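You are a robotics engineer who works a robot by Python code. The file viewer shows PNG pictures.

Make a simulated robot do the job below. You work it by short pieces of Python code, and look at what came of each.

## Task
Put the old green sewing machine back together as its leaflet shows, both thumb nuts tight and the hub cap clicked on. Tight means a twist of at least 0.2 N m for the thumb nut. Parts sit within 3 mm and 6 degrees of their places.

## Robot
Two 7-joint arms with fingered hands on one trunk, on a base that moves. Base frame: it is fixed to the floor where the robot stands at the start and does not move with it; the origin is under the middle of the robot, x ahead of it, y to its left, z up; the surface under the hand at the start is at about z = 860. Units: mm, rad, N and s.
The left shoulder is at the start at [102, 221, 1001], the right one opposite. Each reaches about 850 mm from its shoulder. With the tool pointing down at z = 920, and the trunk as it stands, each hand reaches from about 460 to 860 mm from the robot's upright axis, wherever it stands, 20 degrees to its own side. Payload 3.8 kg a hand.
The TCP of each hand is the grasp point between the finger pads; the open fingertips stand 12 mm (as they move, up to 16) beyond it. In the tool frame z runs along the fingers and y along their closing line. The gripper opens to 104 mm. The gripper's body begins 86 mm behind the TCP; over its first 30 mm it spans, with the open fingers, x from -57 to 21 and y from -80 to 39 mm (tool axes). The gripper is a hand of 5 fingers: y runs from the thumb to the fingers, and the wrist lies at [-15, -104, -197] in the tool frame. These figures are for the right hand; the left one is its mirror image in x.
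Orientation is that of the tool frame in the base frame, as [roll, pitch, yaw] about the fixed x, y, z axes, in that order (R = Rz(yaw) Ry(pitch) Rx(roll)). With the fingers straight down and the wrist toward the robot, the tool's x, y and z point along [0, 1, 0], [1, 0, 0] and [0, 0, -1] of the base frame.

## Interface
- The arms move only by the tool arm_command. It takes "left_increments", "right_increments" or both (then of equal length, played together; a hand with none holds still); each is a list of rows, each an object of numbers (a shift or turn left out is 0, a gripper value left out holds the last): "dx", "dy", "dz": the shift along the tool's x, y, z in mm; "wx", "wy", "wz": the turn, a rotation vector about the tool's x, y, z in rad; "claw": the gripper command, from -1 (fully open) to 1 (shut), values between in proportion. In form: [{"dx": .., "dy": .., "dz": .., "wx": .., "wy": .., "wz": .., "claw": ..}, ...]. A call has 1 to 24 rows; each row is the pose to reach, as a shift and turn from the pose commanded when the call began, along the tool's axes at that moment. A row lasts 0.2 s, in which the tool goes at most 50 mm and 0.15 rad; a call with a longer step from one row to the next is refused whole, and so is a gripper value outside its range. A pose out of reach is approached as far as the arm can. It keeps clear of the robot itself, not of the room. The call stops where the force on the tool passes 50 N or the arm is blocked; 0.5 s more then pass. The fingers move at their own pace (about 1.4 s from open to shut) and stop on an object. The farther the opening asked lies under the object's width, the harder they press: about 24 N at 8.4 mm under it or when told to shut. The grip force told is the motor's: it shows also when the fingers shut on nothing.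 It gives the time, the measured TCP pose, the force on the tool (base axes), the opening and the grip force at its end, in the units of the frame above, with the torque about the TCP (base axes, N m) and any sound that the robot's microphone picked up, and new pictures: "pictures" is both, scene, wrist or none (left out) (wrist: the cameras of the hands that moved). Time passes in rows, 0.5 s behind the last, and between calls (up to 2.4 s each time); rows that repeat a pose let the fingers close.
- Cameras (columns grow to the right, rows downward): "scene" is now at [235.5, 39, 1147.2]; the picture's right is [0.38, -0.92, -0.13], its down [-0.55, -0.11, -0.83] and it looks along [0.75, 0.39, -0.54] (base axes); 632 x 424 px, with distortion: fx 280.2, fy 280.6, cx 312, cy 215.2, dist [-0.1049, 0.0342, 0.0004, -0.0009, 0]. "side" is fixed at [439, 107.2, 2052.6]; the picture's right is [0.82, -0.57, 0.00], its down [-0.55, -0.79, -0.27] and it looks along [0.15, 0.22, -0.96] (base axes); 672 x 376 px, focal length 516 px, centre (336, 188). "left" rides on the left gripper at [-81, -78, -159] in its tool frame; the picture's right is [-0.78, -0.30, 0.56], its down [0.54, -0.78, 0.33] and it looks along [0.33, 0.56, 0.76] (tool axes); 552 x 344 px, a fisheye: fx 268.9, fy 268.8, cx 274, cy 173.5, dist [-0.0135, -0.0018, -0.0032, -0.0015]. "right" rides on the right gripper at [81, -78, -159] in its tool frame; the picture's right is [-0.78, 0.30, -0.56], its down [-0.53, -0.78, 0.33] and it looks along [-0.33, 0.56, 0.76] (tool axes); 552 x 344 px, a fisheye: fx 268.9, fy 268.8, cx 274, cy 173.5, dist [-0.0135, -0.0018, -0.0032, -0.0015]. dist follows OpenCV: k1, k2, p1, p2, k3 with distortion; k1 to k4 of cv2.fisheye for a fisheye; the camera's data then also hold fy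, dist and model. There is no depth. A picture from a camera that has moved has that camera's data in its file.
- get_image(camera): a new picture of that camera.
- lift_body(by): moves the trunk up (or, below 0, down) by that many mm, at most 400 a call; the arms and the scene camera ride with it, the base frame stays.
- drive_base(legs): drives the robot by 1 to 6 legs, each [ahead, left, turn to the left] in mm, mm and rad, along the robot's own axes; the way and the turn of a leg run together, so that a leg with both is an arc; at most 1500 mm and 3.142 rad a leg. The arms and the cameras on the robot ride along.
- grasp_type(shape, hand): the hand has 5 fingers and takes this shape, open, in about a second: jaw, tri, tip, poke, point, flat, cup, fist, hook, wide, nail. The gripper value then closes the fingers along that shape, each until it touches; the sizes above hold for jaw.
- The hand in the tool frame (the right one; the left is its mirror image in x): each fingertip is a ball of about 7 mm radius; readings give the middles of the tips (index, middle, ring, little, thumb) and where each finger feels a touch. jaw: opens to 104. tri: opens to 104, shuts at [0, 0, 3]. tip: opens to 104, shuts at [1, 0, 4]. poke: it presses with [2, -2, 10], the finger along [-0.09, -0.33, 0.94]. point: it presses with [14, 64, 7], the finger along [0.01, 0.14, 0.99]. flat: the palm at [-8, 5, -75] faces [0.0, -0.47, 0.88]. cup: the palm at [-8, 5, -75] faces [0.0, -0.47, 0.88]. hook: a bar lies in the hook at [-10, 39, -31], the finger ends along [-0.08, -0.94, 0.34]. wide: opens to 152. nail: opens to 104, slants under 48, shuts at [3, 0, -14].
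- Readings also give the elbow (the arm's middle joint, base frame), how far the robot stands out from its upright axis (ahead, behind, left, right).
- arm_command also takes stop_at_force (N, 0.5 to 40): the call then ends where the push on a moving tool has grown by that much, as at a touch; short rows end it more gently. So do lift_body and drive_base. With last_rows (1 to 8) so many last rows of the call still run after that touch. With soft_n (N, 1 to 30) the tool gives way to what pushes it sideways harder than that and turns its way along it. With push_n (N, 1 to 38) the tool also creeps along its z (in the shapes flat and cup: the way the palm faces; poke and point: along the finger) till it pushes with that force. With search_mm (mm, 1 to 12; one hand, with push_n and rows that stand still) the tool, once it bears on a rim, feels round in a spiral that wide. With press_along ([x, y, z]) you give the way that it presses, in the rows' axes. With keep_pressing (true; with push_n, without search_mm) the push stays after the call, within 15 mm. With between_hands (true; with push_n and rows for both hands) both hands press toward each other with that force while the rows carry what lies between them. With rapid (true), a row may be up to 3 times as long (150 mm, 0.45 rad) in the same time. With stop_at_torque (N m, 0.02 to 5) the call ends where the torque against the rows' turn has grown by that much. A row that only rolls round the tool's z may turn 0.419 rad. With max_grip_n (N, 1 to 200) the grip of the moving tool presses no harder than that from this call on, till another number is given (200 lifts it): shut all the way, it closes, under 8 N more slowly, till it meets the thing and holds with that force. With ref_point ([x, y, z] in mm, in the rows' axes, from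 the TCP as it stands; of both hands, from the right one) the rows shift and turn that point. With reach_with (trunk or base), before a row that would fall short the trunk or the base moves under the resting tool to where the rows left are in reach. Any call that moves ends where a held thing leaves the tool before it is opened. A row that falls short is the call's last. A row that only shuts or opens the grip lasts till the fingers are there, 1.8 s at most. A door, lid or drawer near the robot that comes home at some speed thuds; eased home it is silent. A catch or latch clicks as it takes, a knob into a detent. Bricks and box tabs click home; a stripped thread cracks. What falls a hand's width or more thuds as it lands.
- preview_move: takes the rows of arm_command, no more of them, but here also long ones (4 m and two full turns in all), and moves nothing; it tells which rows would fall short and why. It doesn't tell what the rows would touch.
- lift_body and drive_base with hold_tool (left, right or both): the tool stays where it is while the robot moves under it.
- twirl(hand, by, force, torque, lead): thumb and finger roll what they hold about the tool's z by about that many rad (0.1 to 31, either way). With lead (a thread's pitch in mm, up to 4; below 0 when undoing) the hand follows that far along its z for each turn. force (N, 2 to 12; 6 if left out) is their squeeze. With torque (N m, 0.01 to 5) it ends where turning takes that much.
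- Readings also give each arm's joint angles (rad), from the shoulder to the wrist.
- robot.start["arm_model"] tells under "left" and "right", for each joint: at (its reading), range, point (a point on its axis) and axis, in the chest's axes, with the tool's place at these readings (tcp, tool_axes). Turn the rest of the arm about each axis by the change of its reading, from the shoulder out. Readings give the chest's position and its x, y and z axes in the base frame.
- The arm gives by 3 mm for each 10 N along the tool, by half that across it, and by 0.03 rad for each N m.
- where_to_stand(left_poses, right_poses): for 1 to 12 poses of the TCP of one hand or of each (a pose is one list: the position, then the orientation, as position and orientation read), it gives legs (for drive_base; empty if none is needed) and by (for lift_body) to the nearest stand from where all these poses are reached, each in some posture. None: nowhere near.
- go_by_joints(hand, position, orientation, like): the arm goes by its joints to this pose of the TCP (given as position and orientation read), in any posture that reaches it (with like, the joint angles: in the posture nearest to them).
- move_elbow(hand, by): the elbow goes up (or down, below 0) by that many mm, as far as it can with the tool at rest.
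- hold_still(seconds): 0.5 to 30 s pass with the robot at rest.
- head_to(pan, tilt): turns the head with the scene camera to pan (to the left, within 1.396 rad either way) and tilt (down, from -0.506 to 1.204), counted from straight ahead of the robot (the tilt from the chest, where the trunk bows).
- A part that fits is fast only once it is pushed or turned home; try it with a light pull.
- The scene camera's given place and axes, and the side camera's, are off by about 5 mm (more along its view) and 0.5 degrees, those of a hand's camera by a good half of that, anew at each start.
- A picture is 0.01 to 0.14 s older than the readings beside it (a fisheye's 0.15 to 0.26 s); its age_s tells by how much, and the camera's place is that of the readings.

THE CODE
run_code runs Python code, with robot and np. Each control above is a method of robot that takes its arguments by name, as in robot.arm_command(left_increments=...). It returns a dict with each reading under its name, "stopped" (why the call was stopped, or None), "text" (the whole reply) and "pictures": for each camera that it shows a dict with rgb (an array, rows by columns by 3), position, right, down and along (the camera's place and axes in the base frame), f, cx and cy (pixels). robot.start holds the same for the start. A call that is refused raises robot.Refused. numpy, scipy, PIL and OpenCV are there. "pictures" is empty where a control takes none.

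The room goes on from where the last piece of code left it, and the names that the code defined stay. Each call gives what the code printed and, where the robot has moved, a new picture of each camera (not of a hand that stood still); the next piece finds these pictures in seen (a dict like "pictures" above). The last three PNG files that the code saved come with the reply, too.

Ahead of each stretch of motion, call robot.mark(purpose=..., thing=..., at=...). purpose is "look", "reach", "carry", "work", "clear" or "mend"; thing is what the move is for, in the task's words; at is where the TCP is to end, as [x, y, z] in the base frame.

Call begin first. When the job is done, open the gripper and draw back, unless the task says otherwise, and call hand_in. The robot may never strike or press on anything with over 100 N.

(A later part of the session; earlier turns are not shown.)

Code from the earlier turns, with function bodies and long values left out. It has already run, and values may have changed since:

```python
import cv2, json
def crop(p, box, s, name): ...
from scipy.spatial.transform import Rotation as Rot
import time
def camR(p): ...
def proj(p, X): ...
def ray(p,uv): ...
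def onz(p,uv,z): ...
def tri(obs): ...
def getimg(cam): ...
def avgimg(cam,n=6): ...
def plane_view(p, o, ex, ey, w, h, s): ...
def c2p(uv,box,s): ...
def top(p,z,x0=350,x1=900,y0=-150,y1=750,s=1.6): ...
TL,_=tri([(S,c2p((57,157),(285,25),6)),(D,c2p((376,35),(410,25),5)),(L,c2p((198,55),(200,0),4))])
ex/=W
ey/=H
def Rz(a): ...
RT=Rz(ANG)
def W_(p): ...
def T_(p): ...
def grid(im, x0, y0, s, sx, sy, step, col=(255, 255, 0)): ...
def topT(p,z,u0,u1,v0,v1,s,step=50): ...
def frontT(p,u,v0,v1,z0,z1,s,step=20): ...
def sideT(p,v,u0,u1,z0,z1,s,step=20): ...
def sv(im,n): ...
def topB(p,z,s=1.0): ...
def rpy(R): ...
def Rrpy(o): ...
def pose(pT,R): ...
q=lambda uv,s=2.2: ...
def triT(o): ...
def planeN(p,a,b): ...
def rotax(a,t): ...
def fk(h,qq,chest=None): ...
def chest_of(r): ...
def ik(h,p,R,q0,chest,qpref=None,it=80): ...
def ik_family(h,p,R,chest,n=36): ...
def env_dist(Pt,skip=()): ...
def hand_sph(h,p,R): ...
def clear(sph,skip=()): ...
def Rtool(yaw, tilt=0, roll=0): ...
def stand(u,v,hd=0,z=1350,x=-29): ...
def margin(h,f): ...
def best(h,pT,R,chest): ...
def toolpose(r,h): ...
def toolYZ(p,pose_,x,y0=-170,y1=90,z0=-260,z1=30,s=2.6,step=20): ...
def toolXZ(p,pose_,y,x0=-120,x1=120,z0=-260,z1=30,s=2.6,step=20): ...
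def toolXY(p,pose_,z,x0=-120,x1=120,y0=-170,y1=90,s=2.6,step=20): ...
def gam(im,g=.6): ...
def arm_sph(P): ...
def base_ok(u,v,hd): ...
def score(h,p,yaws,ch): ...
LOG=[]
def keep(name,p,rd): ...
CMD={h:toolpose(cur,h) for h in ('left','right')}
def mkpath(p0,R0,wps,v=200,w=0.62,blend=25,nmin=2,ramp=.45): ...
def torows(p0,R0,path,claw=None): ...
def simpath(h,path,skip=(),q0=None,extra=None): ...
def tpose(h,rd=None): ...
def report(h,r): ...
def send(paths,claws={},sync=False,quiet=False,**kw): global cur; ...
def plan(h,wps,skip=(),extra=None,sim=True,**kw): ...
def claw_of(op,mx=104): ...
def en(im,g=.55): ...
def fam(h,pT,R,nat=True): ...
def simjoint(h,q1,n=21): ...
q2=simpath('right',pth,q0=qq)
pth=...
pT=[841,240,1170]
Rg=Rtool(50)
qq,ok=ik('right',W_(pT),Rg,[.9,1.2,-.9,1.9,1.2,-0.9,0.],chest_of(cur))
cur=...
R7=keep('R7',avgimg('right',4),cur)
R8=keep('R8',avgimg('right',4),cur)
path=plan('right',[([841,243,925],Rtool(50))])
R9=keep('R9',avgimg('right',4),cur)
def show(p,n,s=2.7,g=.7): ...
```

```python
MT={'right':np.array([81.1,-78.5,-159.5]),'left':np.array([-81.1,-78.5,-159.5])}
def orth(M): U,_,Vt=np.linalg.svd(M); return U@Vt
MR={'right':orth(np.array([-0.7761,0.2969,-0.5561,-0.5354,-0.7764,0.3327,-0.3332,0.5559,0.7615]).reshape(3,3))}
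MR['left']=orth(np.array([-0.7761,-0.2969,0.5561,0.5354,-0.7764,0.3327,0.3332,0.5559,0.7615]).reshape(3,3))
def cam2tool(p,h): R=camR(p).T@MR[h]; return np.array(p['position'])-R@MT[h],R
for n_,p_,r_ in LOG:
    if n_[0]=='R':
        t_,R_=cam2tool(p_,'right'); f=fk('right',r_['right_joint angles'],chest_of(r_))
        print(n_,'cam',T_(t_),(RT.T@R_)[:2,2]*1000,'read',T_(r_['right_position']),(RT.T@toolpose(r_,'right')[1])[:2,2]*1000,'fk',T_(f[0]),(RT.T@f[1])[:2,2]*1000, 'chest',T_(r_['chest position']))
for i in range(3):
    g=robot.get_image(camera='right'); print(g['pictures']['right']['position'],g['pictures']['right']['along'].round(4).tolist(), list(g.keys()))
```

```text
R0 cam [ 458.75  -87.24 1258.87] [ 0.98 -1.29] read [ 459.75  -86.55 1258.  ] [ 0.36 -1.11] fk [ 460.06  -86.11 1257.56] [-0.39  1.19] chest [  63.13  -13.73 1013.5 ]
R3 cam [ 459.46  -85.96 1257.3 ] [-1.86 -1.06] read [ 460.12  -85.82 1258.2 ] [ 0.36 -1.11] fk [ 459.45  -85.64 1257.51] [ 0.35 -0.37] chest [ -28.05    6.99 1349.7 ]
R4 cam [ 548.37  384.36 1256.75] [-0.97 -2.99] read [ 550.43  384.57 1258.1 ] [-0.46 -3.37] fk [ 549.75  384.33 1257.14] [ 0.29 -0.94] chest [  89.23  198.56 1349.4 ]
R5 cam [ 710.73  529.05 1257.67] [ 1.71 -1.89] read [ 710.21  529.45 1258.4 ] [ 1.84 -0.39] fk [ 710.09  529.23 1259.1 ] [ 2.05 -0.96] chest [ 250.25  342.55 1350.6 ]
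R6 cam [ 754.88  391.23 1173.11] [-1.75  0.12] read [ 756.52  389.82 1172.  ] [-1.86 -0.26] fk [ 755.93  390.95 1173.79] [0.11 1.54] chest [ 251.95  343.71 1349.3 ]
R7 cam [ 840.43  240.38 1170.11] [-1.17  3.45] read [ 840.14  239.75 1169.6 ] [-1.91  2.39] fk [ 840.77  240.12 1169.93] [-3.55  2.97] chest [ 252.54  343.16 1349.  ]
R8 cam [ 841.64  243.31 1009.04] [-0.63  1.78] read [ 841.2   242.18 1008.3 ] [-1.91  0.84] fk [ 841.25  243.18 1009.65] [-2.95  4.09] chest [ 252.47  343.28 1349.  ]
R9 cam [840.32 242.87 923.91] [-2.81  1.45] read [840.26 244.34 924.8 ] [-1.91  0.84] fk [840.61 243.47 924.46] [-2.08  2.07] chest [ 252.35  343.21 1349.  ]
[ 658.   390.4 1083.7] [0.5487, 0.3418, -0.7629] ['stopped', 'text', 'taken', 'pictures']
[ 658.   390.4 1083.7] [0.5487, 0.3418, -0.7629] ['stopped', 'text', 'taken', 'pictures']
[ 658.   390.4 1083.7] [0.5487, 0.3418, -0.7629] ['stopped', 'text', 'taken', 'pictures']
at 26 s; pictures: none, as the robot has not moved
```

```python
from scipy.optimize import least_squares
def fuse(h,rd,p=None):
    ps=[toolpose(rd,h),fk(h,rd[h+'_joint angles'],chest_of(rd))[:2]]; w=[1,.5]
    if p is not None: ps.append(cam2tool(p,h)); w.append(1)
    t=np.mean([a for a,b in ps],0); R=orth(sum(wi*b for wi,(a,b) in zip(w,ps))); return t,R
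CAMN={'R':'right','L':'left','S':'scene','D':'side'}
VIEW={}; CAL={c:np.zeros(6) for c in 'RLSD'}; DEL={}
def addview(n,p,rd):
    c=n[0]; p=dict(p)
    if c in 'RL':
        h=CAMN[c]; t,R=fuse(h,rd,p); p['tool']=(t,R); p['pos0']=t+R@MT[h]; p['R0']=MR[h]@R.T
    else: p['pos0']=np.array(p['position'],float); p['R0']=orth(camR(p))
    p['name']=n; VIEW[n]=p; DEL[n]=np.zeros(6); setpose(n); return p
def campose(n,cal,dl):
    p=VIEW[n]; R0=p['R0']
    if 'tool' in p:
        t,_=p['tool']; dR=Rot.from_rotvec(dl[3:]/1000).as_matrix(); pos=t+dl[:3]+dR@(p['pos0']-t); R0=R0@dR.T
    else: pos=p['pos0']+dl[:3]; R0=R0@Rot.from_rotvec(dl[3:]/1000).as_matrix().T
    return pos+R0.T@cal[:3], Rot.from_rotvec(cal[3:]/1000).as_matrix()@R0
def setpose(n):
    p=VIEW[n]; pos,R=campose(n,CAL[n[0]],DEL[n]); p['position']=pos; p['right'],p['down'],p['along']=R
def vtool(n):
    t,R=VIEW[n]['tool']; return t+DEL[n][:3],Rot.from_rotvec(DEL[n][3:]/1000).as_matrix()@R
for n_,p_,r_ in LOG:
    if n_!='S4': addview(n_,p_,r_)
def snap(cam,n=4,tag=None):
    c={'right':'R','left':'L','scene':'S','side':'D'}[cam]; k=1+max([int(x[1:]) for x in VIEW]); nm=c+str(k)
    p=addview(nm,avgimg(cam,n),cur); p['rd']={a:b for a,b in cur.items() if a!='pictures'}; print('view',nm); return p
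LM={}; OBS={}
def addlm(k,pT,s,ax=((0,-1,0),(-1,0,0))): LM[k]=dict(p=W_(pT),s=s,ex=W_(ax[0]),ey=W_(ax[1]),ref=None)
def patch(p,lm,s,res,c=None):
    c=lm['p'] if c is None else c
    return plane_view(p,c-(lm['ex']+lm['ey'])*s,lm['ex'],lm['ey'],2*s+1/res+1e-6,2*s+1/res+1e-6,res)
def pxmm(p,lm):
    a=proj(p,np.array([lm['p'],lm['p']+lm['ex'],lm['p']+lm['ey']])); return np.linalg.svd(np.array([a[1]-a[0],a[2]-a[0]]))[1][-1]
def inview(p,X,m=3):
    uv=proj(p,X); H,Wd=p['rgb'].shape[:2]; c=(np.atleast_2d(X)-p['position'])@np.array(p['along'])
    ok=(uv[...,0]>m)&(uv[...,0]<Wd-m)&(uv[...,1]>m)&(uv[...,1]<H-m)&(c>0)
    if p.get('model')=='fisheye': ok&=np.hypot(uv[...,0]-p['cx'],uv[...,1]-p['cy'])<283
    return bool(np.all(ok))
def hp(im,sg,lo):
    g=np.log(im.astype(np.float32)+12); g=cv2.GaussianBlur(g,(0,0),max(lo,.3)); return g-cv2.GaussianBlur(g,(0,0),sg)
def match(k,n,rad=8,res=2):
    lm=LM[k]; p=VIEW[n]; s=lm['s']
    if not inview(p,np.array([lm['p']+(a*lm['ex']+b*lm['ey'])*s*.8 for a in(-1,1) for b in(-1,1)])): return None
    pr=VIEW[lm['ref']]; rc=lm['refc']()
    ba,bb=1/pxmm(pr,lm),1/pxmm(p,lm); 
    if bb>4.5: return None
    ex_=.7*np.sqrt(abs(bb**2-ba**2))*res
    A=hp(patch(pr,lm,s+rad,res,rc),7*res,ex_ if bb>ba else 0); B=hp(patch(p,lm,s+rad,res),7*res,ex_ if ba>bb else 0)
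    m=int(rad*res); Tm=A[m:-m,m:-m]; cc=cv2.matchTemplate(B,Tm,cv2.TM_CCOEFF_NORMED); j,i=np.unravel_index(cc.argmax(),cc.shape)
    if i in(0,cc.shape[1]-1) or j in(0,cc.shape[0]-1): return None
    f=lambda a,b,c:.5*(a-c)/(a-2*b+c)
    dx=(i+f(*cc[j,i-1:i+2])-m)/res; dy=(j+f(*cc[j-1:j+2,i])-m)/res
    return proj(p,lm['p']+dx*lm['ex']+dy*lm['ey']),float(cc.max())
def setref(k,n):
    lm=LM[k]; lm['ref']=n; uv=proj(VIEW[n],lm['p']); lm['refuv']=uv
    def rc(lm=lm):
        p=VIEW[lm['ref']]; d=ray(p,lm['refuv']); nn=np.cross(lm['ex'],lm['ey']); return p['position']+d*((lm['p']-p['position'])@nn)/(d@nn)
    lm['refc']=rc; OBS[(k,n)]=uv
def matchall(views=None,keys=None,rad=8,thr=.72):
    for k in keys or LM:
        if LM[k].get('gone'): continue
        for n in views or VIEW:
            if n==LM[k]['ref']: continue
            m=match(k,n,rad); OBS.pop((k,n),None)
            if m and m[1]>thr: OBS[(k,n)]=m[0]
from scipy.sparse import lil_matrix
def BA(verbose=True,freeviews=None):
    ks=[k for k in LM if sum(1 for a,b in OBS if a==k)>=2]; vs=[n for n in VIEW if any(b==n and a in ks for a,b in OBS)]; cs='RLSD'
    ob={n:[a for a,b in OBS if b==n and a in ks] for n in vs}; ki={k:i for i,k in enumerate(ks)}
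    x0=np.r_[np.concatenate([CAL[c] for c in cs]),np.concatenate([DEL[n] for n in vs]),np.concatenate([LM[k]['p'] for k in ks])]; o1=24; o2=24+6*len(vs)
    sc={'R':[2.5]*3+[5]*3,'L':[2.5]*3+[5]*3,'S':[5]*3+[9]*3,'D':[6]*3+[9]*3}
    sd=lambda n:np.array([.4]*3+[.8]*3 if n[0] in 'RL' else [.7]*3+[1.3]*3)
    def rob(e): return e/np.sqrt(np.sqrt(1+(e**2).sum(1,keepdims=True)/4))
    def fun(x,raw=False):
        X=x[o2:].reshape(-1,3); out=[x[6*i:6*i+6]/sc[c] for i,c in enumerate(cs)]; rw={}
        for i,n in enumerate(vs):
            dl=x[o1+6*i:o1+6*i+6]; pos,R=campose(n,x[6*cs.index(n[0]):][:6],dl); p=dict(VIEW[n],position=pos,right=R[0],down=R[1],along=R[2])
            e=proj(p,X[[ki[a] for a in ob[n]]])-np.array([OBS[(a,n)] for a in ob[n]]); rw[n]=e
            out+=[dl/sd(n),rob(e/.3).ravel()]
        return rw if raw else np.concatenate(out)
    Sp=lil_matrix((len(fun(x0)),len(x0)),dtype=int); r0=24
    for i in range(24): Sp[i,i]=1
    for i,n in enumerate(vs):
        for j in range(6): Sp[r0+j,o1+6*i+j]=1
        r0+=6; c0=6*cs.index(n[0])
        for a in ob[n]:
            Sp[r0:r0+2,c0:c0+6]=1; Sp[r0:r0+2,o1+6*i:o1+6*i+6]=1; Sp[r0:r0+2,o2+3*ki[a]:o2+3*ki[a]+3]=1; r0+=2
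    from scipy.optimize._numdiff import approx_derivative,group_columns
    grp=group_columns(Sp); x=x0
    for it in range(8):
        J=approx_derivative(fun,x,method='2-point',abs_step=1e-3,sparsity=(Sp,grp)).toarray(); Hh=J.T@J+1e-4*np.eye(len(x)); dx=-np.linalg.solve(Hh,J.T@fun(x)); x=x+dx
        if np.abs(dx).max()<.02: break
    C=np.sqrt(np.diag(np.linalg.inv(Hh))); rw=fun(x,True)
    for i,c in enumerate(cs): CAL[c]=x[6*i:6*i+6].copy()
    for i,n in enumerate(vs): DEL[n]=x[o1+6*i:o1+6*i+6].copy()
    for k in ks: LM[k]['p']=x[o2+3*ki[k]:][:3].copy(); LM[k]['sd']=C[o2+3*ki[k]:][:3]
    for n in VIEW: setpose(n)
    for n in vs:
        for a,e in zip(ob[n],rw[n]):
            if np.linalg.norm(e)>2.0 and n!=LM[a]['ref']: OBS.pop((a,n))
    if verbose:
        for i,c in enumerate(cs): print(c,CAL[c],'+-',C[6*i:6*i+6])
        print(' '.join('%s:%d/%.2f'%(n,len(ob[n]),np.median(np.linalg.norm(rw[n],axis=1))) for n in vs))
V=VIEW
for k,pT,s,ref in [('feltL',[823,562,873],20,'R8'),('discL',[802,493,873],18,'R8'),('feltR',[669,-196,873],20,'D0'),('discR',[645,166,873],18,'R7'),('plate',[557,137,872],28,'L0'),
  ('gFL',[580,476,942],12,'R6'),('gFR',[580,277,942],12,'R7'),('gBR',[724,277,942],12,'R9'),('gBL',[724,476,942],12,'R8'),('race',[840,243,884],22,'R8'),('case',[881,453,881],18,'R8'),
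  ('nutB',[900,191,881],16,'R7'),('nutA',[612,16,882],16,'R0'),('pinkA',[806,640,861],18,'R7'),('pinkB',[1068,640,861],18,'R7'),('boss1',[675,391,1110],9,'R6'),('boss2',[675,328,1110],9,'R7'),
  ('hub',[828,349,912],11,'R8'),('well',[602,527,941],28,'R5'),('feed',[531,437,879],17,'R6'),('bobbin',[526,202,881],13,'L0'),('cover',[796,-62,875],28,'R0'),('bedBR',[742,262,942],10,'R9'),('bedFL',[562,577,942],10,'R5')]:
    addlm(k,pT,s); setref(k,ref)
lex=T_(ex); ley=T_(ey)
for i,(a,b) in enumerate([(40,45),(110,45),(200,45),(290,45),(370,45),(40,130),(110,130),(200,130),(290,130),(370,130),(40,230),(110,230),(250,245),(350,245),(80,205),(145,205)]):
    addlm('lf%d'%i,T_(TL+ex*a+ey*b),26,(lex,ley)); setref('lf%d'%i,'D0')
ims=[cv2.resize(en(patch(V[lm['ref']],lm,lm['s'],3)),(150,150)) for lm in LM.values()]
sv(np.vstack([np.hstack(ims[i:i+10]) for i in range(0,40,10)]),'a.png')
t0=time.time(); matchall(rad=12); BA(); matchall(rad=5); BA(); print(time.time()-t0)
for k,lm in LM.items():
    if k[:2]!='lf': print(k,T_(lm['p']),lm.get('sd'),[b for a,b in OBS if a==k])
```

```text
R [ 0.04  1.74 -2.26  2.34 -9.19  2.49] +- [0.98 0.76 1.02 0.96 1.24 0.87]
L [ 0.24 -0.24 -0.61 -0.18 -0.3   0.26] +- [1.36 1.33 1.31 1.98 1.98 1.29]
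S [-1.28  0.36  9.65 -4.83 -4.69 -2.2 ] +- [1.02 1.26 1.07 1.46 1.56 1.13]
D [-1.43 -2.63 -0.16  3.18 -2.02 -0.89] +- [2.46 2.24 1.86 2.15 2.32 1.67]
S0:17/0.06 D0:27/0.12 L0:15/0.07 R0:17/0.08 S1:11/0.07 S3:17/0.06 L3:15/0.08 R3:17/0.07 R4:5/0.31 R5:6/0.44 L5:1/1.84 S5:5/0.13 R6:11/0.13 S6:25/0.11 R7:18/0.63 R8:11/0.26 R9:6/0.14
R [-0.12  1.93 -2.23  2.42 -9.41  2.19] +- [0.98 0.76 1.01 0.95 1.21 0.87]
L [-0.29 -0.16 -0.77 -0.2  -1.68  0.61] +- [1.37 1.34 1.31 1.99 2.02 1.35]
S [-1.41  0.55  9.49 -4.72 -4.94 -1.94] +- [1.02 1.26 1.07 1.45 1.56 1.13]
D [-1.1  -3.   -0.53  3.71 -1.83 -0.8 ] +- [2.38 2.21 1.84 2.12 2.25 1.67]
S0:17/0.05 D0:29/0.11 L0:14/0.06 R0:17/0.07 S1:11/0.06 S3:17/0.06 L3:15/0.06 R3:17/0.06 R4:5/0.22 R5:8/0.31 S5:5/0.09 R6:13/0.11 S6:25/0.09 R7:18/0.60 R8:10/0.25 R9:6/0.19
11.146555185317993
feltL [824.55 562.17 871.43] [0.72 0.85 1.58] ['R8', 'D0', 'R5', 'R6', 'R7']
discL [802.2  490.05 874.16] [0.68 0.78 1.44] ['R8', 'D0', 'R5', 'R6', 'R7', 'R9']
feltR [ 667.75 -197.77  875.13] [1.2  0.95 1.73] ['D0', 'L0', 'R0', 'S3', 'L3', 'R3', 'S6']
discR [650.95 161.37 878.66] [0.82 0.8  1.97] ['R7', 'S6']
plate [556.05 136.42 873.89] [0.79 0.72 1.67] ['L0', 'D0', 'R0', 'S3', 'L3', 'R3']
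gFL [580.16 472.88 942.3 ] [0.62 0.6  1.48] ['R6', 'D0', 'L0', 'L3', 'R4', 'R5', 'S5', 'S6', 'R7']
gFR [585.78 271.22 942.81] [0.62 0.64 1.21] ['R7', 'S0', 'D0', 'L0', 'R0', 'S1', 'S3', 'L3', 'R3', 'R4']
gBR [723.15 274.58 941.26] [0.65 0.66 1.49] ['R9', 'R0', 'R3', 'R7', 'R8']
gBL [723.95 475.98 940.65] [0.68 0.78 1.47] ['R8', 'S5', 'S6', 'R7']
race [839.63 239.89 886.16] [0.94 0.71 1.78] ['R8', 'D0', 'R6', 'R7', 'R9']
case [881.61 450.23 882.78] [0.73 0.83 1.43] ['R8', 'D0', 'R4', 'R5', 'R6', 'R7', 'R9']
nutB [900. 191. 881.] None ['R7']
nutA [607.82  11.27 886.55] [1.06 0.77 1.86] ['R0', 'L3', 'R3', 'S6']
pinkA [806.16 612.42 883.95] [0.79 1.32 1.95] ['R7', 'D0', 'R6', 'R8']
pinkB [1076.17  636.85  860.43] [1.5  1.45 2.27] ['R7', 'R5', 'R6']
boss1 [ 675.07  388.41 1108.57] [0.67 0.63 1.31] ['R6', 'D0', 'R4', 'S5', 'S6', 'R7']
boss2 [ 677.13  323.75 1108.75] [0.67 0.64 1.28] ['R7', 'D0', 'R4', 'S5', 'S6']
hub [832.14 350.91 902.38] [0.74 0.78 1.46] ['R8', 'D0', 'R0', 'R3', 'R6', 'R7', 'R9']
well [602. 527. 941.] None ['R5']
feed [532.26 433.68 879.37] [0.71 0.65 2.11] ['R6', 'S5', 'S6']
bobbin [532.73 196.27 858.92] [34.49 11.92 92.93] ['L0', 'L3']
cover [788.36 -66.63 882.73] [1.6  0.92 1.99] ['R0', 'L0', 'L3', 'R3', 'S6']
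bedBR [742.13 260.91 934.14] [0.71 0.85 3.74] ['R9', 'D0', 'R7', 'R8']
bedFL [562. 577. 942.] None ['R5']
at 26 s; pictures: a.png
```

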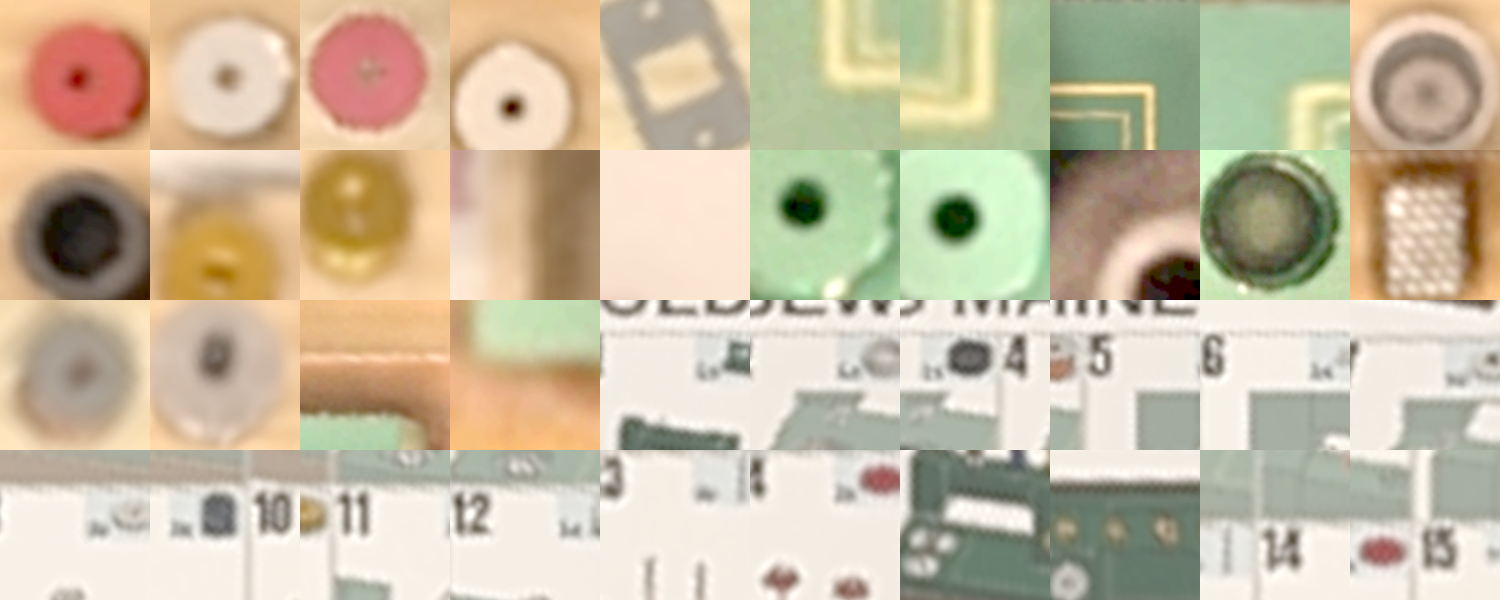

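```python
def droplm(k):
    LM.pop(k,None)
    for key in [x for x in OBS if x[0]==k]: OBS.pop(key)
for k in ['pinkA','pinkB','hub','race','case','bedBR','bedFL','cover','nutA','nutB','feed','well','bobbin','discR','gFR','gBL']: droplm(k)
for k,pT,s,ref in [('gFR',[584,274,942],12,'D0'),('gBL',[724,472,942],12,'R7'),('discR',[645,164,874],18,'D0'),('pinkA',[814,640,861],16,'R7'),('pinkB',[1040,640,861],16,'R7')]:
    addlm(k,pT,s); setref(k,ref)
matchall(rad=7,thr=.68); BA(False); matchall(rad=4,thr=.68); BA()
for n in ('R7','R8','R9','R6','R5'): print(n,DEL[n],{a:(proj(V[n],LM[a]['p'])-OBS[(a,b)]).round(1).tolist() for a,b in OBS if b==n})
for k,lm in LM.items():
    if k[:2]!='lf': print(k,T_(lm['p']),lm.get('sd'),[b for a,b in OBS if a==k])
sv(np.hstack([en(topT(V['R7'],861,780,1100,600,900,2.2)),en(topT(V['R6'],861,780,1100,600,900,2.2))]),'a.png')
sv(np.hstack([en(plane_view(V[n],TL+ey*110,ex,ey,220,190,3.2),.9) for n in ('R7','R6')]),'b.png')
```

```text
R [ 0.36  1.55 -2.08  2.26 -8.04  2.77] +- [0.98 0.78 1.01 0.98 1.31 0.85]
L [ 0.3   0.26 -0.09 -0.66  0.34  0.44] +- [1.35 1.35 1.32 2.01 1.92 1.26]
S [-1.04  0.21  9.34 -4.65 -3.62 -2.26] +- [1.   1.26 1.04 1.48 1.51 1.14]
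D [-1.02 -2.88 -0.27  3.13 -1.45 -0.53] +- [2.53 2.31 1.87 2.22 2.39 1.66]
S0:18/0.05 D0:25/0.08 L0:13/0.06 R0:15/0.08 S1:11/0.07 S3:18/0.06 L3:13/0.08 R3:15/0.06 R4:4/0.21 R5:7/0.34 L5:2/0.77 S5:4/0.10 R6:8/0.17 S6:22/0.07 R7:13/0.78 R8:6/0.26 R9:2/0.22
R7 [ 1.56 -0.5  -0.45 -0.8  -2.71  1.46] {'boss2': [-0.0, -0.0], 'gBL': [0.6, 0.7], 'pinkA': [-0.3, 0.2], 'pinkB': [0.4, -0.3], 'feltL': [0.2, 0.3], 'discL': [0.7, 0.5], 'gFL': [-0.0, 0.7], 'gBR': [1.2, -0.2], 'boss1': [-0.5, 0.5], 'lf6': [0.6, -1.3], 'lf11': [0.8, -0.9], 'lf14': [0.8, -1.2], 'gFR': [0.8, 0.1]}
R8 [-0.88  0.32  0.48  0.26  0.59  0.22] {'feltL': [-0.2, -0.3], 'discL': [-0.3, -0.1], 'gBR': [-0.2, -0.1], 'lf14': [0.1, 0.2], 'gBL': [-0.0, -0.3], 'pinkB': [-0.1, 0.1]}
R9 [-0.4  -0.14  0.06  0.15  0.07  0.39] {'gBR': [-0.0, 0.1], 'discL': [-0.3, -0.3]}
R6 [-0.39  0.34  0.06 -0.03  0.38 -0.68] {'gFL': [-0.7, -0.1], 'boss1': [-0.0, -0.5], 'feltL': [-0.1, 0.1], 'discL': [0.1, 0.2], 'lf6': [-0.0, 0.2], 'lf10': [0.0, 0.1], 'lf14': [-0.1, 0.1], 'pinkB': [0.1, -0.1]}
R5 [-0.1   0.45 -0.47  1.04  0.73 -0.28] {'feltL': [-0.1, -0.1], 'discL': [0.2, -0.4], 'gFL': [0.0, -0.5], 'lf10': [-0.3, 0.0], 'lf11': [-0.3, 0.1], 'lf14': [-0.3, 0.1], 'pinkB': [-0.2, 0.3]}
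feltL [824.32 562.43 871.76] [0.75 0.88 1.6 ] ['R8', 'D0', 'R5', 'R6', 'R7']
discL [802.11 490.01 874.78] [0.7  0.78 1.39] ['R8', 'D0', 'R5', 'L5', 'R6', 'R7', 'R9']
feltR [ 668.41 -197.28  874.35] [1.14 0.94 1.49] ['D0', 'S0', 'L0', 'R0', 'S3', 'L3', 'R3', 'S6']
plate [556.48 137.09 873.34] [0.79 0.75 1.66] ['L0', 'D0', 'R0', 'S3', 'L3', 'R3']
gFL [580.02 473.03 943.35] [0.63 0.61 1.48] ['R6', 'D0', 'L0', 'L3', 'R4', 'R5', 'S5', 'S6', 'R7']
gBR [723.51 274.9  940.99] [0.67 0.68 1.51] ['R9', 'R0', 'R3', 'R7', 'R8']
boss1 [ 675.17  388.67 1109.19] [0.67 0.65 1.29] ['R6', 'D0', 'R4', 'S5', 'S6', 'R7']
boss2 [ 677.05  324.13 1109.27] [0.68 0.66 1.27] ['R7', 'D0', 'R4', 'S5', 'S6']
gFR [583.55 274.3  942.94] [0.64 0.66 1.2 ] ['D0', 'S0', 'L0', 'R0', 'S1', 'S3', 'L3', 'R3', 'R4', 'S6', 'R7']
gBL [724.52 471.97 940.79] [0.7  0.78 1.47] ['R7', 'S5', 'S6', 'R8']
discR [645.07 164.49 874.3 ] [0.9  0.78 1.66] ['D0', 'L0', 'R0', 'S3', 'L3', 'R3']
pinkA [812.12 638.12 863.12] [1.06 1.36 1.89] ['R7', 'L5']
pinkB [1041.59  643.16  859.38] [1.13 1.33 1.84] ['R7', 'R5', 'R6', 'R8']
at 26 s; pictures: a.png, b.png
```

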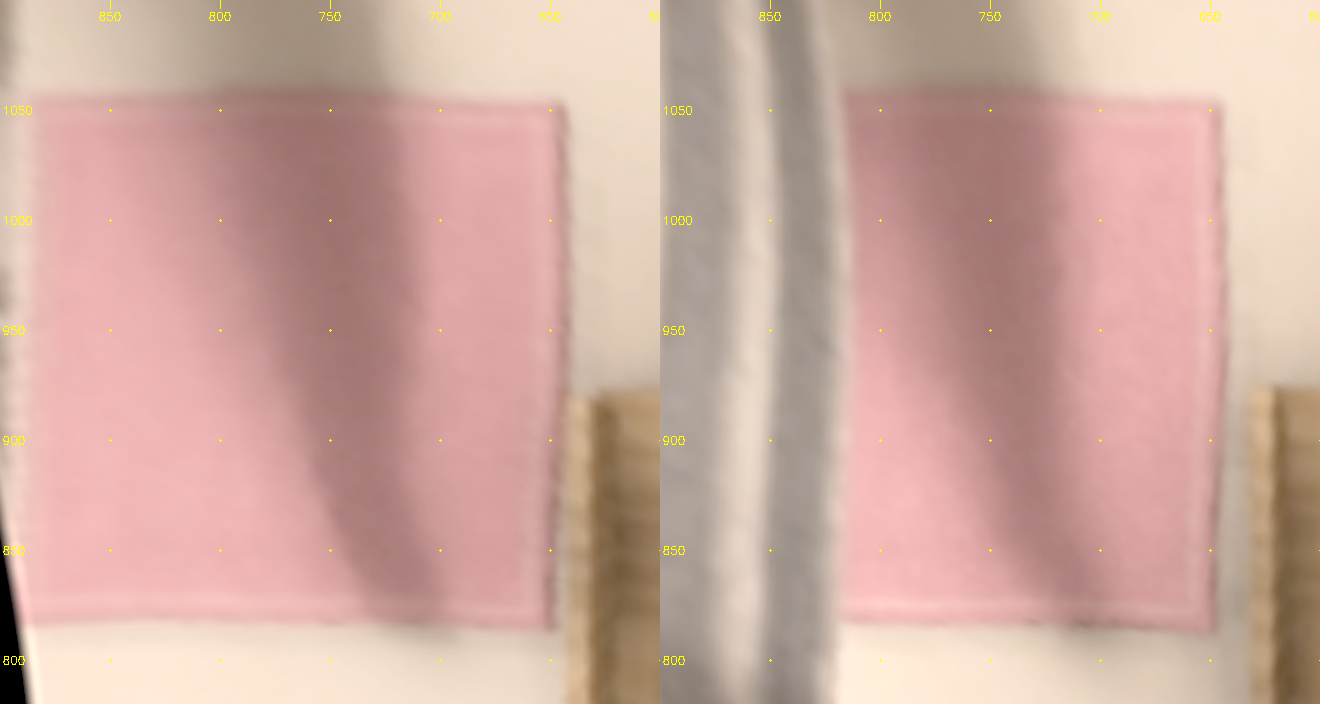

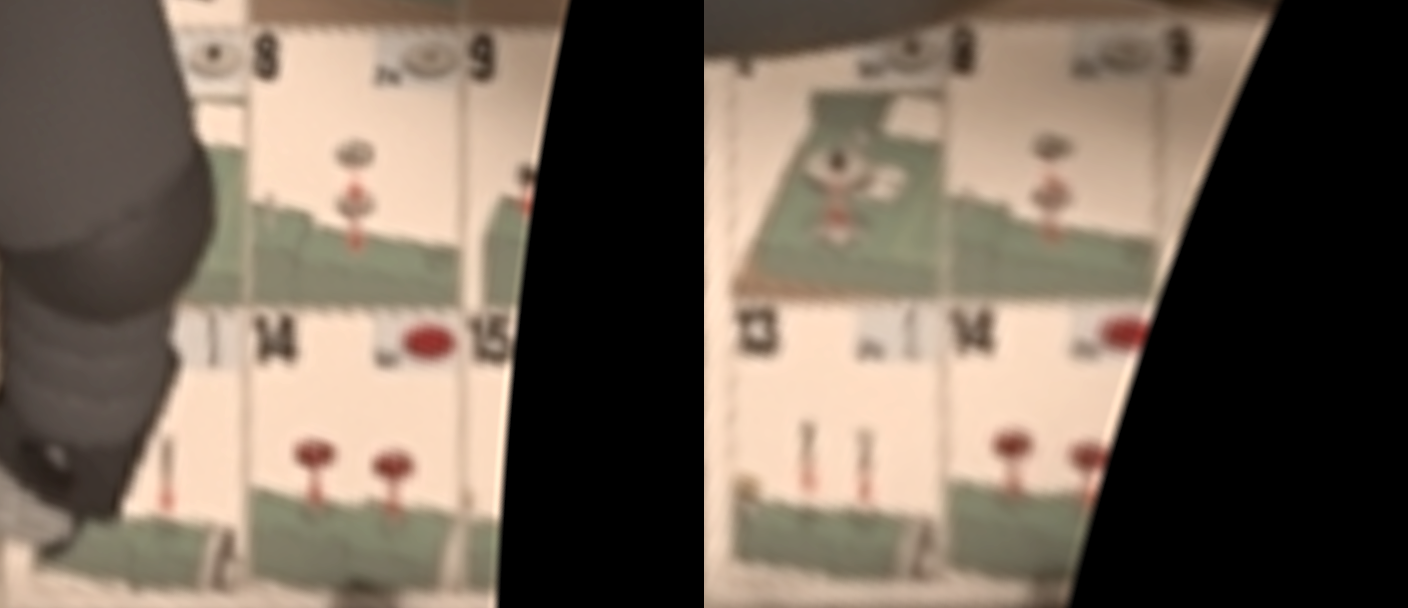

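```python
def resect(n):
    ks=[a for a,b in OBS if b==n]; X=np.array([LM[a]['p'] for a in ks]); U=np.array([OBS[(a,n)] for a in ks])
    def f(dl):
        pos,R=campose(n,CAL[n[0]],dl); p=dict(V[n],position=pos,right=R[0],down=R[1],along=R[2]); return (proj(p,X)-U).ravel()
    s=least_squares(f,DEL[n]); print(n,len(ks),'free dl',s.x,'rms',np.sqrt((s.fun**2).mean()).round(2))
for n in ('R0','R3','R5','R6','R7','R8'): resect(n)
# fingertips in the pictures
def overlay(p,pts_,box,s,rad=None,im=None):
    x0,y0,x1,y1=box; c=en(cv2.resize(p['rgb'][y0:y1,x0:x1],None,fx=s,fy=s,interpolation=cv2.INTER_CUBIC),.7) if im is None else im
    for X in pts_:
        uv=(proj(p,X)-[x0,y0]+.5)*s-.5
        for a in np.atleast_2d(uv): cv2.circle(c,tuple((a*16).astype(int).tolist()),14,(0,255,255),-1,cv2.LINE_AA,4)
    return c
def ballring(p,c,r,n=28):
    d=c-p['position']; D_=np.linalg.norm(d); d/=D_; a=np.cross(d,[0,0,1.]); a/=np.linalg.norm(a); b=np.cross(d,a); t=np.linspace(0,2*np.pi,n,endpoint=False)
    return c+r*(np.cos(t)[:,None]*a+np.sin(t)[:,None]*b)
t_,R_=vtool('R9'); tips=np.array(cur['right_fingertips']); print(tips)
sv(overlay(V['R9'],[ballring(V['R9'],t_+R_@tips[i],7) for i in (0,1,4)],(205,130,335,300),6),'a.png')
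```

```text
R0 15 free dl [ 0.15 -0.07  0.36  1.54  1.63 -0.24] rms 0.06
R3 15 free dl [ 0.13 -0.47  0.69  1.09  0.69 -0.68] rms 0.05
R5 7 free dl [ 3.64  2.33  0.61 -2.14  9.9  -2.91] rms 0.09
R6 8 free dl [-0.38  0.65  0.83 -1.17  2.14 -1.48] rms 0.16
R7 13 free dl [  0.8    0.76  -0.76  -1.87 -10.12   4.89] rms 0.27
R8 6 free dl [-0.87  0.27  1.04 -0.94  2.91  0.15] rms 0.07
[[  9.4  36.7   3.7]
 [ -9.   37.6   4.1]
 [-25.6  -6.7 -55.2]
 [-36.9  -8.1 -61.4]
 [  0.  -38.2   3.3]]
at 26 s; pictures: a.png
```

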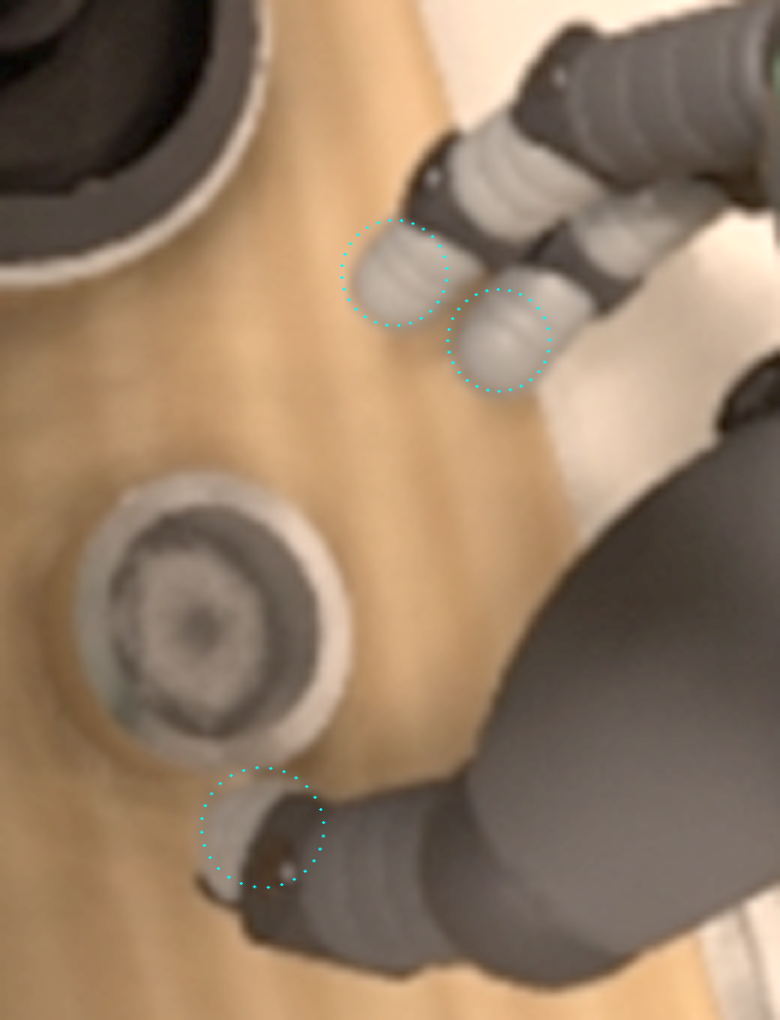

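```python
import inspect
for k in ['pinkA','pinkB','gBL','boss2']: droplm(k)
for k,pT,s,ref in [('gBL',[724,472,941],12,'R8'),('pinkA',[820,654,861],16,'R6'),('pinkB',[1048,651,861],16,'R6'),('boss2',[676,325,1109],9,'R6'),('hubtop',[829,346,912],11,'R9'),('casetop',[882,450,883],17,'R9'),('nutB',[898,189,882],14,'R7'),('trayBL',[918,621,878],14,'R6')]:
    addlm(k,pT,s); setref(k,ref)
SDV={'R':np.array([.4]*3+[.8]*3),'L':np.array([.4]*3+[.8]*3),'S':np.array([.7]*3+[1.3]*3),'D':np.array([.7]*3+[1.3]*3)}
def BA(verbose=True):
    ks=[k for k in LM if sum(1 for a,b in OBS if a==k)>=2]; vs=[n for n in VIEW if any(b==n and a in ks for a,b in OBS)]; cs='RLSD'
    ob={n:[a for a,b in OBS if b==n and a in ks] for n in vs}; ki={k:i for i,k in enumerate(ks)}
    x0=np.r_[np.concatenate([CAL[c] for c in cs]),np.concatenate([DEL[n] for n in vs]),np.concatenate([LM[k]['p'] for k in ks])]; o1=24; o2=24+6*len(vs)
    sc={'R':[2.5]*3+[5]*3,'L':[2.5]*3+[5]*3,'S':[5]*3+[9]*3,'D':[6]*3+[9]*3}
    sd=lambda n:VIEW[n].get('sd',SDV[n[0]])
    def rob(e): return e/np.sqrt(np.sqrt(1+(e**2).sum(1,keepdims=True)/4))
    UV={n:np.array([OBS[(a,n)] for a in ob[n]]) for n in vs}; IX={n:[ki[a] for a in ob[n]] for n in vs}
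    def vres(n,cal,dl,X):
        pos,R=campose(n,cal,dl); p=dict(VIEW[n],position=pos,right=R[0],down=R[1],along=R[2]); return proj(p,X)-UV[n]
    x=x0.copy(); N=len(x)
    for it in range(10):
        Hh=np.eye(N)*1e-4; g=np.zeros(N); X=x[o2:].reshape(-1,3); rw={}
        for i,c in enumerate(cs):
            j=np.arange(6*i,6*i+6); w=1/np.array(sc[c])**2; Hh[j,j]+=w; g[j]+=w*x[j]
        for i,n in enumerate(vs):
            jc=np.arange(6)+6*cs.index(n[0]); jv=np.arange(6)+o1+6*i; w=1/sd(n)**2; Hh[jv,jv]+=w; g[jv]+=w*x[jv]
            Xn=X[IX[n]]; e=vres(n,x[jc],x[jv],Xn); rw[n]=e; m=len(e); E=np.eye(6)*1e-2
            J=np.zeros((m,2,12+3*m))
            for a in range(6):
                J[:,:,a]=(vres(n,x[jc]+E[a],x[jv],Xn)-e)/1e-2; J[:,:,6+a]=(vres(n,x[jc],x[jv]+E[a],Xn)-e)/1e-2
            for a in range(3):
                J[np.arange(m),:,12+3*np.arange(m)+a]=(vres(n,x[jc],x[jv],Xn+E[a,:3])-e)/1e-2
            wt=np.repeat(1/.25**2/(1+(e**2).sum(1)/.5**2),2); J=J.reshape(2*m,-1); jj=np.r_[jc,jv,(o2+3*np.array(IX[n])[:,None]+np.arange(3)).ravel()]
            Hh[np.ix_(jj,jj)]+=J.T@(wt[:,None]*J); g[jj]+=J.T@(wt*e.ravel())
        dx=-np.linalg.solve(Hh,g); x+=dx
        if np.abs(dx).max()<.02: break
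    C=np.sqrt(np.diag(np.linalg.inv(Hh)))
    for i,c in enumerate(cs): CAL[c]=x[6*i:6*i+6].copy()
    for i,n in enumerate(vs): DEL[n]=x[o1+6*i:o1+6*i+6].copy()
    for k in ks: LM[k]['p']=x[o2+3*ki[k]:][:3].copy(); LM[k]['sd']=C[o2+3*ki[k]:][:3]
    for n in VIEW: setpose(n)
    for n in vs:
        for a,e in zip(ob[n],rw[n]):
            if np.linalg.norm(e)>2.0 and n!=LM[a]['ref']: OBS.pop((a,n))
    if verbose:
        for i,c in enumerate(cs): print(c,CAL[c],'+-',C[6*i:6*i+6])
        print(' '.join('%s:%d/%.2f'%(n,len(ob[n]),np.median(np.linalg.norm(rw[n],axis=1))) for n in vs))
SDV['R']=SDV['L']=np.array([1.]*3+[4.]*3)
for rad in (7,4,3): matchall(rad=rad,thr=.68); BA(rad==3)
for n in V:
    if n[0]=='R': print(n,T_(DEL[n][:3]),T_(DEL[n][3:]),{a:(proj(V[n],LM[a]['p'])-OBS[(a,b)]).round(1).tolist() for a,b in OBS if b==n and n in('R7','R8','R9')})
for k,lm in LM.items():
    if k[:2]!='lf': print(k,T_(lm['p']),lm.get('sd'),[b for a,b in OBS if a==k])
```

```text
R [ 1.28  0.55 -1.8   1.15 -6.22  2.44] +- [1.14 0.93 1.05 1.79 1.95 1.79]
L [-0.29 -0.55 -0.23  1.15  1.62  0.13] +- [1.38 1.42 1.38 2.67 2.52 2.39]
S [-0.77 -0.1   9.73 -4.8  -2.93 -3.32] +- [1.04 1.26 1.06 1.51 1.52 1.38]
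D [ 1.55 -2.45 -2.49  1.91  0.53 -0.27] +- [2.23 2.16 2.02 2.16 2.23 1.86]
S0:18/0.05 D0:27/0.06 L0:13/0.06 R0:16/0.05 S1:11/0.07 S3:18/0.06 L3:13/0.06 R3:16/0.05 R4:6/0.11 R5:10/0.15 L5:3/0.19 S5:5/0.07 R6:13/0.16 S6:22/0.07 R7:15/0.12 R8:8/0.09 R9:4/0.09
R0 [-0.3  -0.12 -0.06] [ 1.86  2.24 -1.5 ] {}
R3 [-0.45 -0.39  0.16] [ 1.07  1.25 -2.05] {}
R4 [ 0.27 -0.93 -0.16] [-1.59  0.15 -2.88] {}
R5 [ 0.48  1.12 -0.98] [ 1.15  1.66 -0.99] {}
R6 [-0.42  0.38  0.71] [ 0.79  0.15 -1.14] {}
R7 [ 1.38 -0.17 -0.99] [ -2.56 -10.9    5.79] {'nutB': [-1.3, 1.5], 'feltL': [0.0, -0.0], 'discL': [0.2, 0.1], 'gFL': [-0.1, 0.0], 'gBR': [0.2, 0.1], 'boss1': [-0.1, 0.0], 'lf6': [-0.1, -0.1], 'lf11': [0.0, -0.0], 'lf14': [0.1, -0.1], 'gFR': [-0.0, -0.1], 'gBL': [0.1, 0.1], 'pinkA': [-0.2, 0.2], 'pinkB': [0.3, -0.1], 'boss2': [0.0, -0.0], 'hubtop': [-0.1, -0.1], 'casetop': [0.0, 0.1]}
R8 [-0.93  0.16  1.12] [1.84 2.18 0.81] {'feltL': [0.1, -0.0], 'discL': [-0.1, -0.0], 'gBL': [-0.0, -0.1], 'gBR': [0.0, 0.0], 'lf14': [0.1, 0.0], 'pinkB': [-0.1, 0.0], 'hubtop': [-0.2, 0.1], 'casetop': [0.1, -0.2]}
R9 [-0.65 -0.13  0.53] [ 1.58 -0.53  1.73] {'gBR': [-0.0, -0.0], 'hubtop': [0.0, 0.1], 'casetop': [0.1, -0.1], 'discL': [-0.1, -0.0]}
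feltL [824.78 564.17 872.66] [1.17 1.09 1.61] ['R8', 'D0', 'R5', 'R6', 'R7']
discL [802.56 492.15 875.16] [1.11 1.01 1.48] ['R8', 'D0', 'R5', 'L5', 'R6', 'R7', 'R9']
feltR [ 669.73 -197.41  872.8 ] [1.35 1.24 1.48] ['D0', 'S0', 'L0', 'R0', 'S3', 'L3', 'R3', 'S6']
plate [557.19 137.73 873.28] [1.01 0.97 1.57] ['L0', 'D0', 'R0', 'S3', 'L3', 'R3']
gFL [581.02 474.17 942.47] [0.92 0.85 1.38] ['R6', 'D0', 'L0', 'L3', 'R4', 'R5', 'S5', 'S6', 'R7']
gBR [723.97 275.58 942.22] [0.98 0.92 1.45] ['R9', 'R0', 'R3', 'R7', 'R8']
boss1 [ 676.06  389.3  1109.  ] [0.89 0.82 1.26] ['R6', 'D0', 'R4', 'S5', 'S6', 'R7']
gFR [584.69 274.97 942.39] [0.88 0.88 1.2 ] ['D0', 'S0', 'L0', 'R0', 'S1', 'S3', 'L3', 'R3', 'R4', 'S6', 'R7']
discR [645.95 165.17 874.12] [1.09 0.99 1.56] ['D0', 'L0', 'R0', 'S3', 'L3', 'R3']
gBL [724.   473.53 942.42] [1.02 0.94 1.42] ['R8', 'S5', 'S6', 'R7']
pinkA [821.36 656.56 861.32] [1.24 1.12 1.69] ['R6', 'D0', 'R4', 'R5', 'L5', 'S5', 'R7']
pinkB [1049.84  653.92  860.67] [1.65 1.54 1.99] ['R6', 'R5', 'R7', 'R8']
boss2 [ 676.88  325.52 1108.83] [0.89 0.83 1.25] ['R6', 'D0', 'R4', 'S5', 'S6', 'R7']
hubtop [834.64 352.88 904.1 ] [1.1  1.01 1.46] ['R9', 'R0', 'R3', 'R6', 'R7', 'R8']
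casetop [881.93 451.02 884.75] [1.18 1.06 1.49] ['R9', 'D0', 'R4', 'R5', 'L5', 'R6', 'R7', 'R8']
nutB [898. 189. 882.] None ['R7']
trayBL [913.82 618.68 887.68] [1.74 1.46 2.73] ['R6', 'R5']
at 26 s; pictures: none, as the robot has not moved
```

```python
SDV['R']=SDV['L']=np.array([.5]*3+[1.4]*3); V['R7']['sd']=np.array([2.]*3+[15.]*3)
droplm('nutB'); droplm('trayBL'); droplm('hubtop')
for rad in (3,3): matchall(rad=rad,thr=.68); BA(False)
BA()
from scipy.ndimage import map_coordinates
def circ(c,r,n=48,ax=None,t=None):
    t=np.linspace(0,2*np.pi,n,endpoint=False) if t is None else t
    if ax is None: a,b=RT[:,0],RT[:,1]
    else:
        ax=np.array(ax,float); a=np.cross(ax,[0,0,1.]) if abs(ax[2])<.9 else np.cross(ax,[0,1.,0]); a/=np.linalg.norm(a); b=np.cross(ax,a)
    return np.array(c)+r*(np.cos(t)[:,None]*a+np.sin(t)[:,None]*b)
def edges(p,X,Xo,rad=2.0,sign=0,thr=.02):
    uv=proj(p,X); tg=np.gradient(uv,axis=0); nr=np.c_[tg[:,1],-tg[:,0]]; nr/=np.linalg.norm(nr,axis=1)[:,None]+1e-9
    nr*=np.sign(((proj(p,Xo)-uv)*nr).sum(1))[:,None]
    s=np.arange(-rad-.5,rad+.51,.25); Q=uv[:,None]+s[None,:,None]*nr[:,None]
    im=np.log(p['rgb'].astype(float)+15); I=np.stack([map_coordinates(im[...,c],[Q[...,1],Q[...,0]],order=3,mode='nearest') for c in range(3)],-1)
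    G=(I[:,4:]-I[:,:-4]); ss=s[2:-2]
    g=np.linalg.norm(G,axis=2)/1.73 if sign==0 else sign*G.mean(2)
    j=g.argmax(1); ok=(j>0)&(j<len(ss)-1)&(g.max(1)>thr); jj=np.clip(j,1,len(ss)-2); ii=np.arange(len(j))
    a,b,c=g[ii,jj-1],g[ii,jj],g[ii,jj+1]; off=ss[jj]+.25*.5*(a-c)/np.minimum(a-2*b+c,-1e-9)
    return uv+off[:,None]*nr,nr,ok
def arcs(p,c,part,n=48):
    t=np.linspace(0,2*np.pi,n,endpoint=False); d=T_(p['position']-c); a0=np.arctan2(d[1],d[0])
    if part=='near': return a0+np.linspace(-1.3,1.3,n//2)
    if part=='far': return a0+np.pi+np.linspace(-1.5,1.5,n//2)
    if isinstance(part,tuple): return np.radians(np.linspace(part[0],part[1],max(6,int(n*(part[1]-part[0])/360))))
    return t
def fitcircles(views,cT,rings,free,rads=(3,2,1.3,1.0),draw=None,s=7):
    # rings: dict name-> [r,z,part,sign]; free: names like 'u','v','top.r','top.z'
    par={'u':cT[0],'v':cT[1]}
    for k,(r_,z_,_,_) in rings.items(): par[k+'.r']=r_; par[k+'.z']=z_
    def val(pp,key): return pp[pp[key]] if isinstance(pp[key],str) else pp[key]
    def cen(pp,k): return W_([pp['u'],pp['v'],val(pp,k+'.z')])
    for rad in rads:
        E=[]
        for n in views:
            p=V[n]
            for k,(_,_,part,sg) in rings.items():
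                pt=part.get(n,part.get('*')) if isinstance(part,dict) else part
                if pt is None: continue
                t=arcs(p,cen(par,k),pt); rr=val(par,k+'.r'); uv,nr,ok=edges(p,circ(cen(par,k),rr,t=t),circ(cen(par,k),rr+1,t=t),rad,sg)
                E.append((n,k,t[ok],uv[ok],nr[ok]))
        def f(x):
            pp=dict(par); pp.update(zip(free,x)); return np.concatenate([((proj(V[n],circ(cen(pp,k),val(pp,k+'.r'),t=t))-uv)*nr).sum(1) for n,k,t,uv,nr in E if len(t)])
        if not free: break
        so=least_squares(f,[par[k] for k in free],loss='soft_l1',f_scale=.25); par.update(zip(free,so.x))
    if free: print({k:round(float(par[k]),2) for k in free},'n',len(so.fun),'med %.2f'%np.median(np.abs(so.fun)))
    if draw:
        ims=[]
        for n in views:
            p=V[n]; k0=max(rings,key=lambda k:val(par,k+'.r')); uv=proj(p,circ(cen(par,k0),val(par,k0+'.r')*1.6)); c=uv.mean(0); hw=int(max(12,np.abs(uv-c).max()))
            ims.append(zoom(p,c,hw,[circ(cen(par,k),val(par,k+'.r'),28) for k in rings]))
        sv(tile(ims),draw)
    return par
def zoom(p,c,hw,pts_=(),size=480,g=.7):
    sc=size/(2*hw); M=np.array([[1/sc,0,c[0]-hw],[0,1/sc,c[1]-hw]]); im=en(cv2.warpAffine(p['rgb'],M,(size,size),flags=cv2.INTER_CUBIC|cv2.WARP_INVERSE_MAP),g)
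    cols=[(0,255,255),(255,0,0),(255,255,0),(0,255,0),(255,0,255),(0,120,255)]
    for i,X in enumerate(pts_):
        for a in np.atleast_2d((proj(p,X)-[c[0]-hw,c[1]-hw])*sc): cv2.circle(im,tuple((a*16).astype(int).tolist()),18,cols[i%6],-1,cv2.LINE_AA,4)
    cv2.putText(im,p.get('name',''),(4,16),0,.55,(255,255,0),1); return im
def tile(ims,nc=3):
    nc=min(nc,len(ims)); ims=list(ims)+[np.zeros_like(ims[0])]*(-len(ims)%nc); return np.vstack([np.hstack(ims[i:i+nc]) for i in range(0,len(ims),nc)])
race=fitcircles(['R9','R8','R7','R6','S0','L0'],[840,241],{'top':[21,886,{'*':'far','L0':None},0],'in':[15.5,'top.z',{'*':'all','L0':None},1],'bot':['top.r',871.5,{'S0':'near'},0]},['u','v','top.r','top.z','in.r'],draw='a.png')
case=fitcircles(['R9','R8','R7','R6','R5','D0'],[882,451],{'top':[15.5,885,'far',1],'in':[10.5,'top.z','all',1],'bot':['top.r',872,{'R9':'near','R8':'near'},1]},['u','v','top.r','top.z','in.r','bot.z'],draw='b.png')
well=fitcircles(['R5','R6','R4','S6','S0','L0'],[603,525],{'top':[26,942.4,'all',1],'in':[21.5,938,{},1]},['u','v','top.r'],draw='c.png')
```

```text
R [ 1.92 -0.24 -1.77  1.78 -5.54  1.79] +- [0.98 0.81 1.   1.1  1.41 1.06]
L [-0.28 -0.39  0.49  0.33  2.32  0.9 ] +- [1.26 1.28 1.26 2.   1.79 1.34]
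S [-0.51 -0.35 10.19 -5.29 -2.62 -2.58] +- [0.93 1.19 1.01 1.35 1.4  1.16]
D [ 1.39 -3.29 -2.23  1.87 -0.12  0.34] +- [2.14 2.04 1.86 1.99 2.13 1.66]
S0:18/0.04 D0:27/0.06 L0:13/0.05 R0:15/0.06 S1:11/0.08 S3:18/0.06 L3:13/0.05 R3:15/0.05 R4:6/0.17 R5:9/0.06 L5:3/0.14 S5:5/0.08 R6:11/0.11 S6:22/0.08 R7:14/0.12 R8:7/0.06 R9:3/0.14
{'u': 837.55, 'v': 241.14, 'top.r': 21.88, 'top.z': 887.28, 'in.r': 16.59} n 364 med 0.18
{'u': 880.3, 'v': 450.94, 'top.r': 15.93, 'top.z': 883.59, 'in.r': 10.19, 'bot.z': 873.24} n 446 med 0.13
{'u': 605.94, 'v': 526.76, 'top.r': 26.3} n 276 med 0.20
at 26 s; pictures: a.png, b.png, c.png
```

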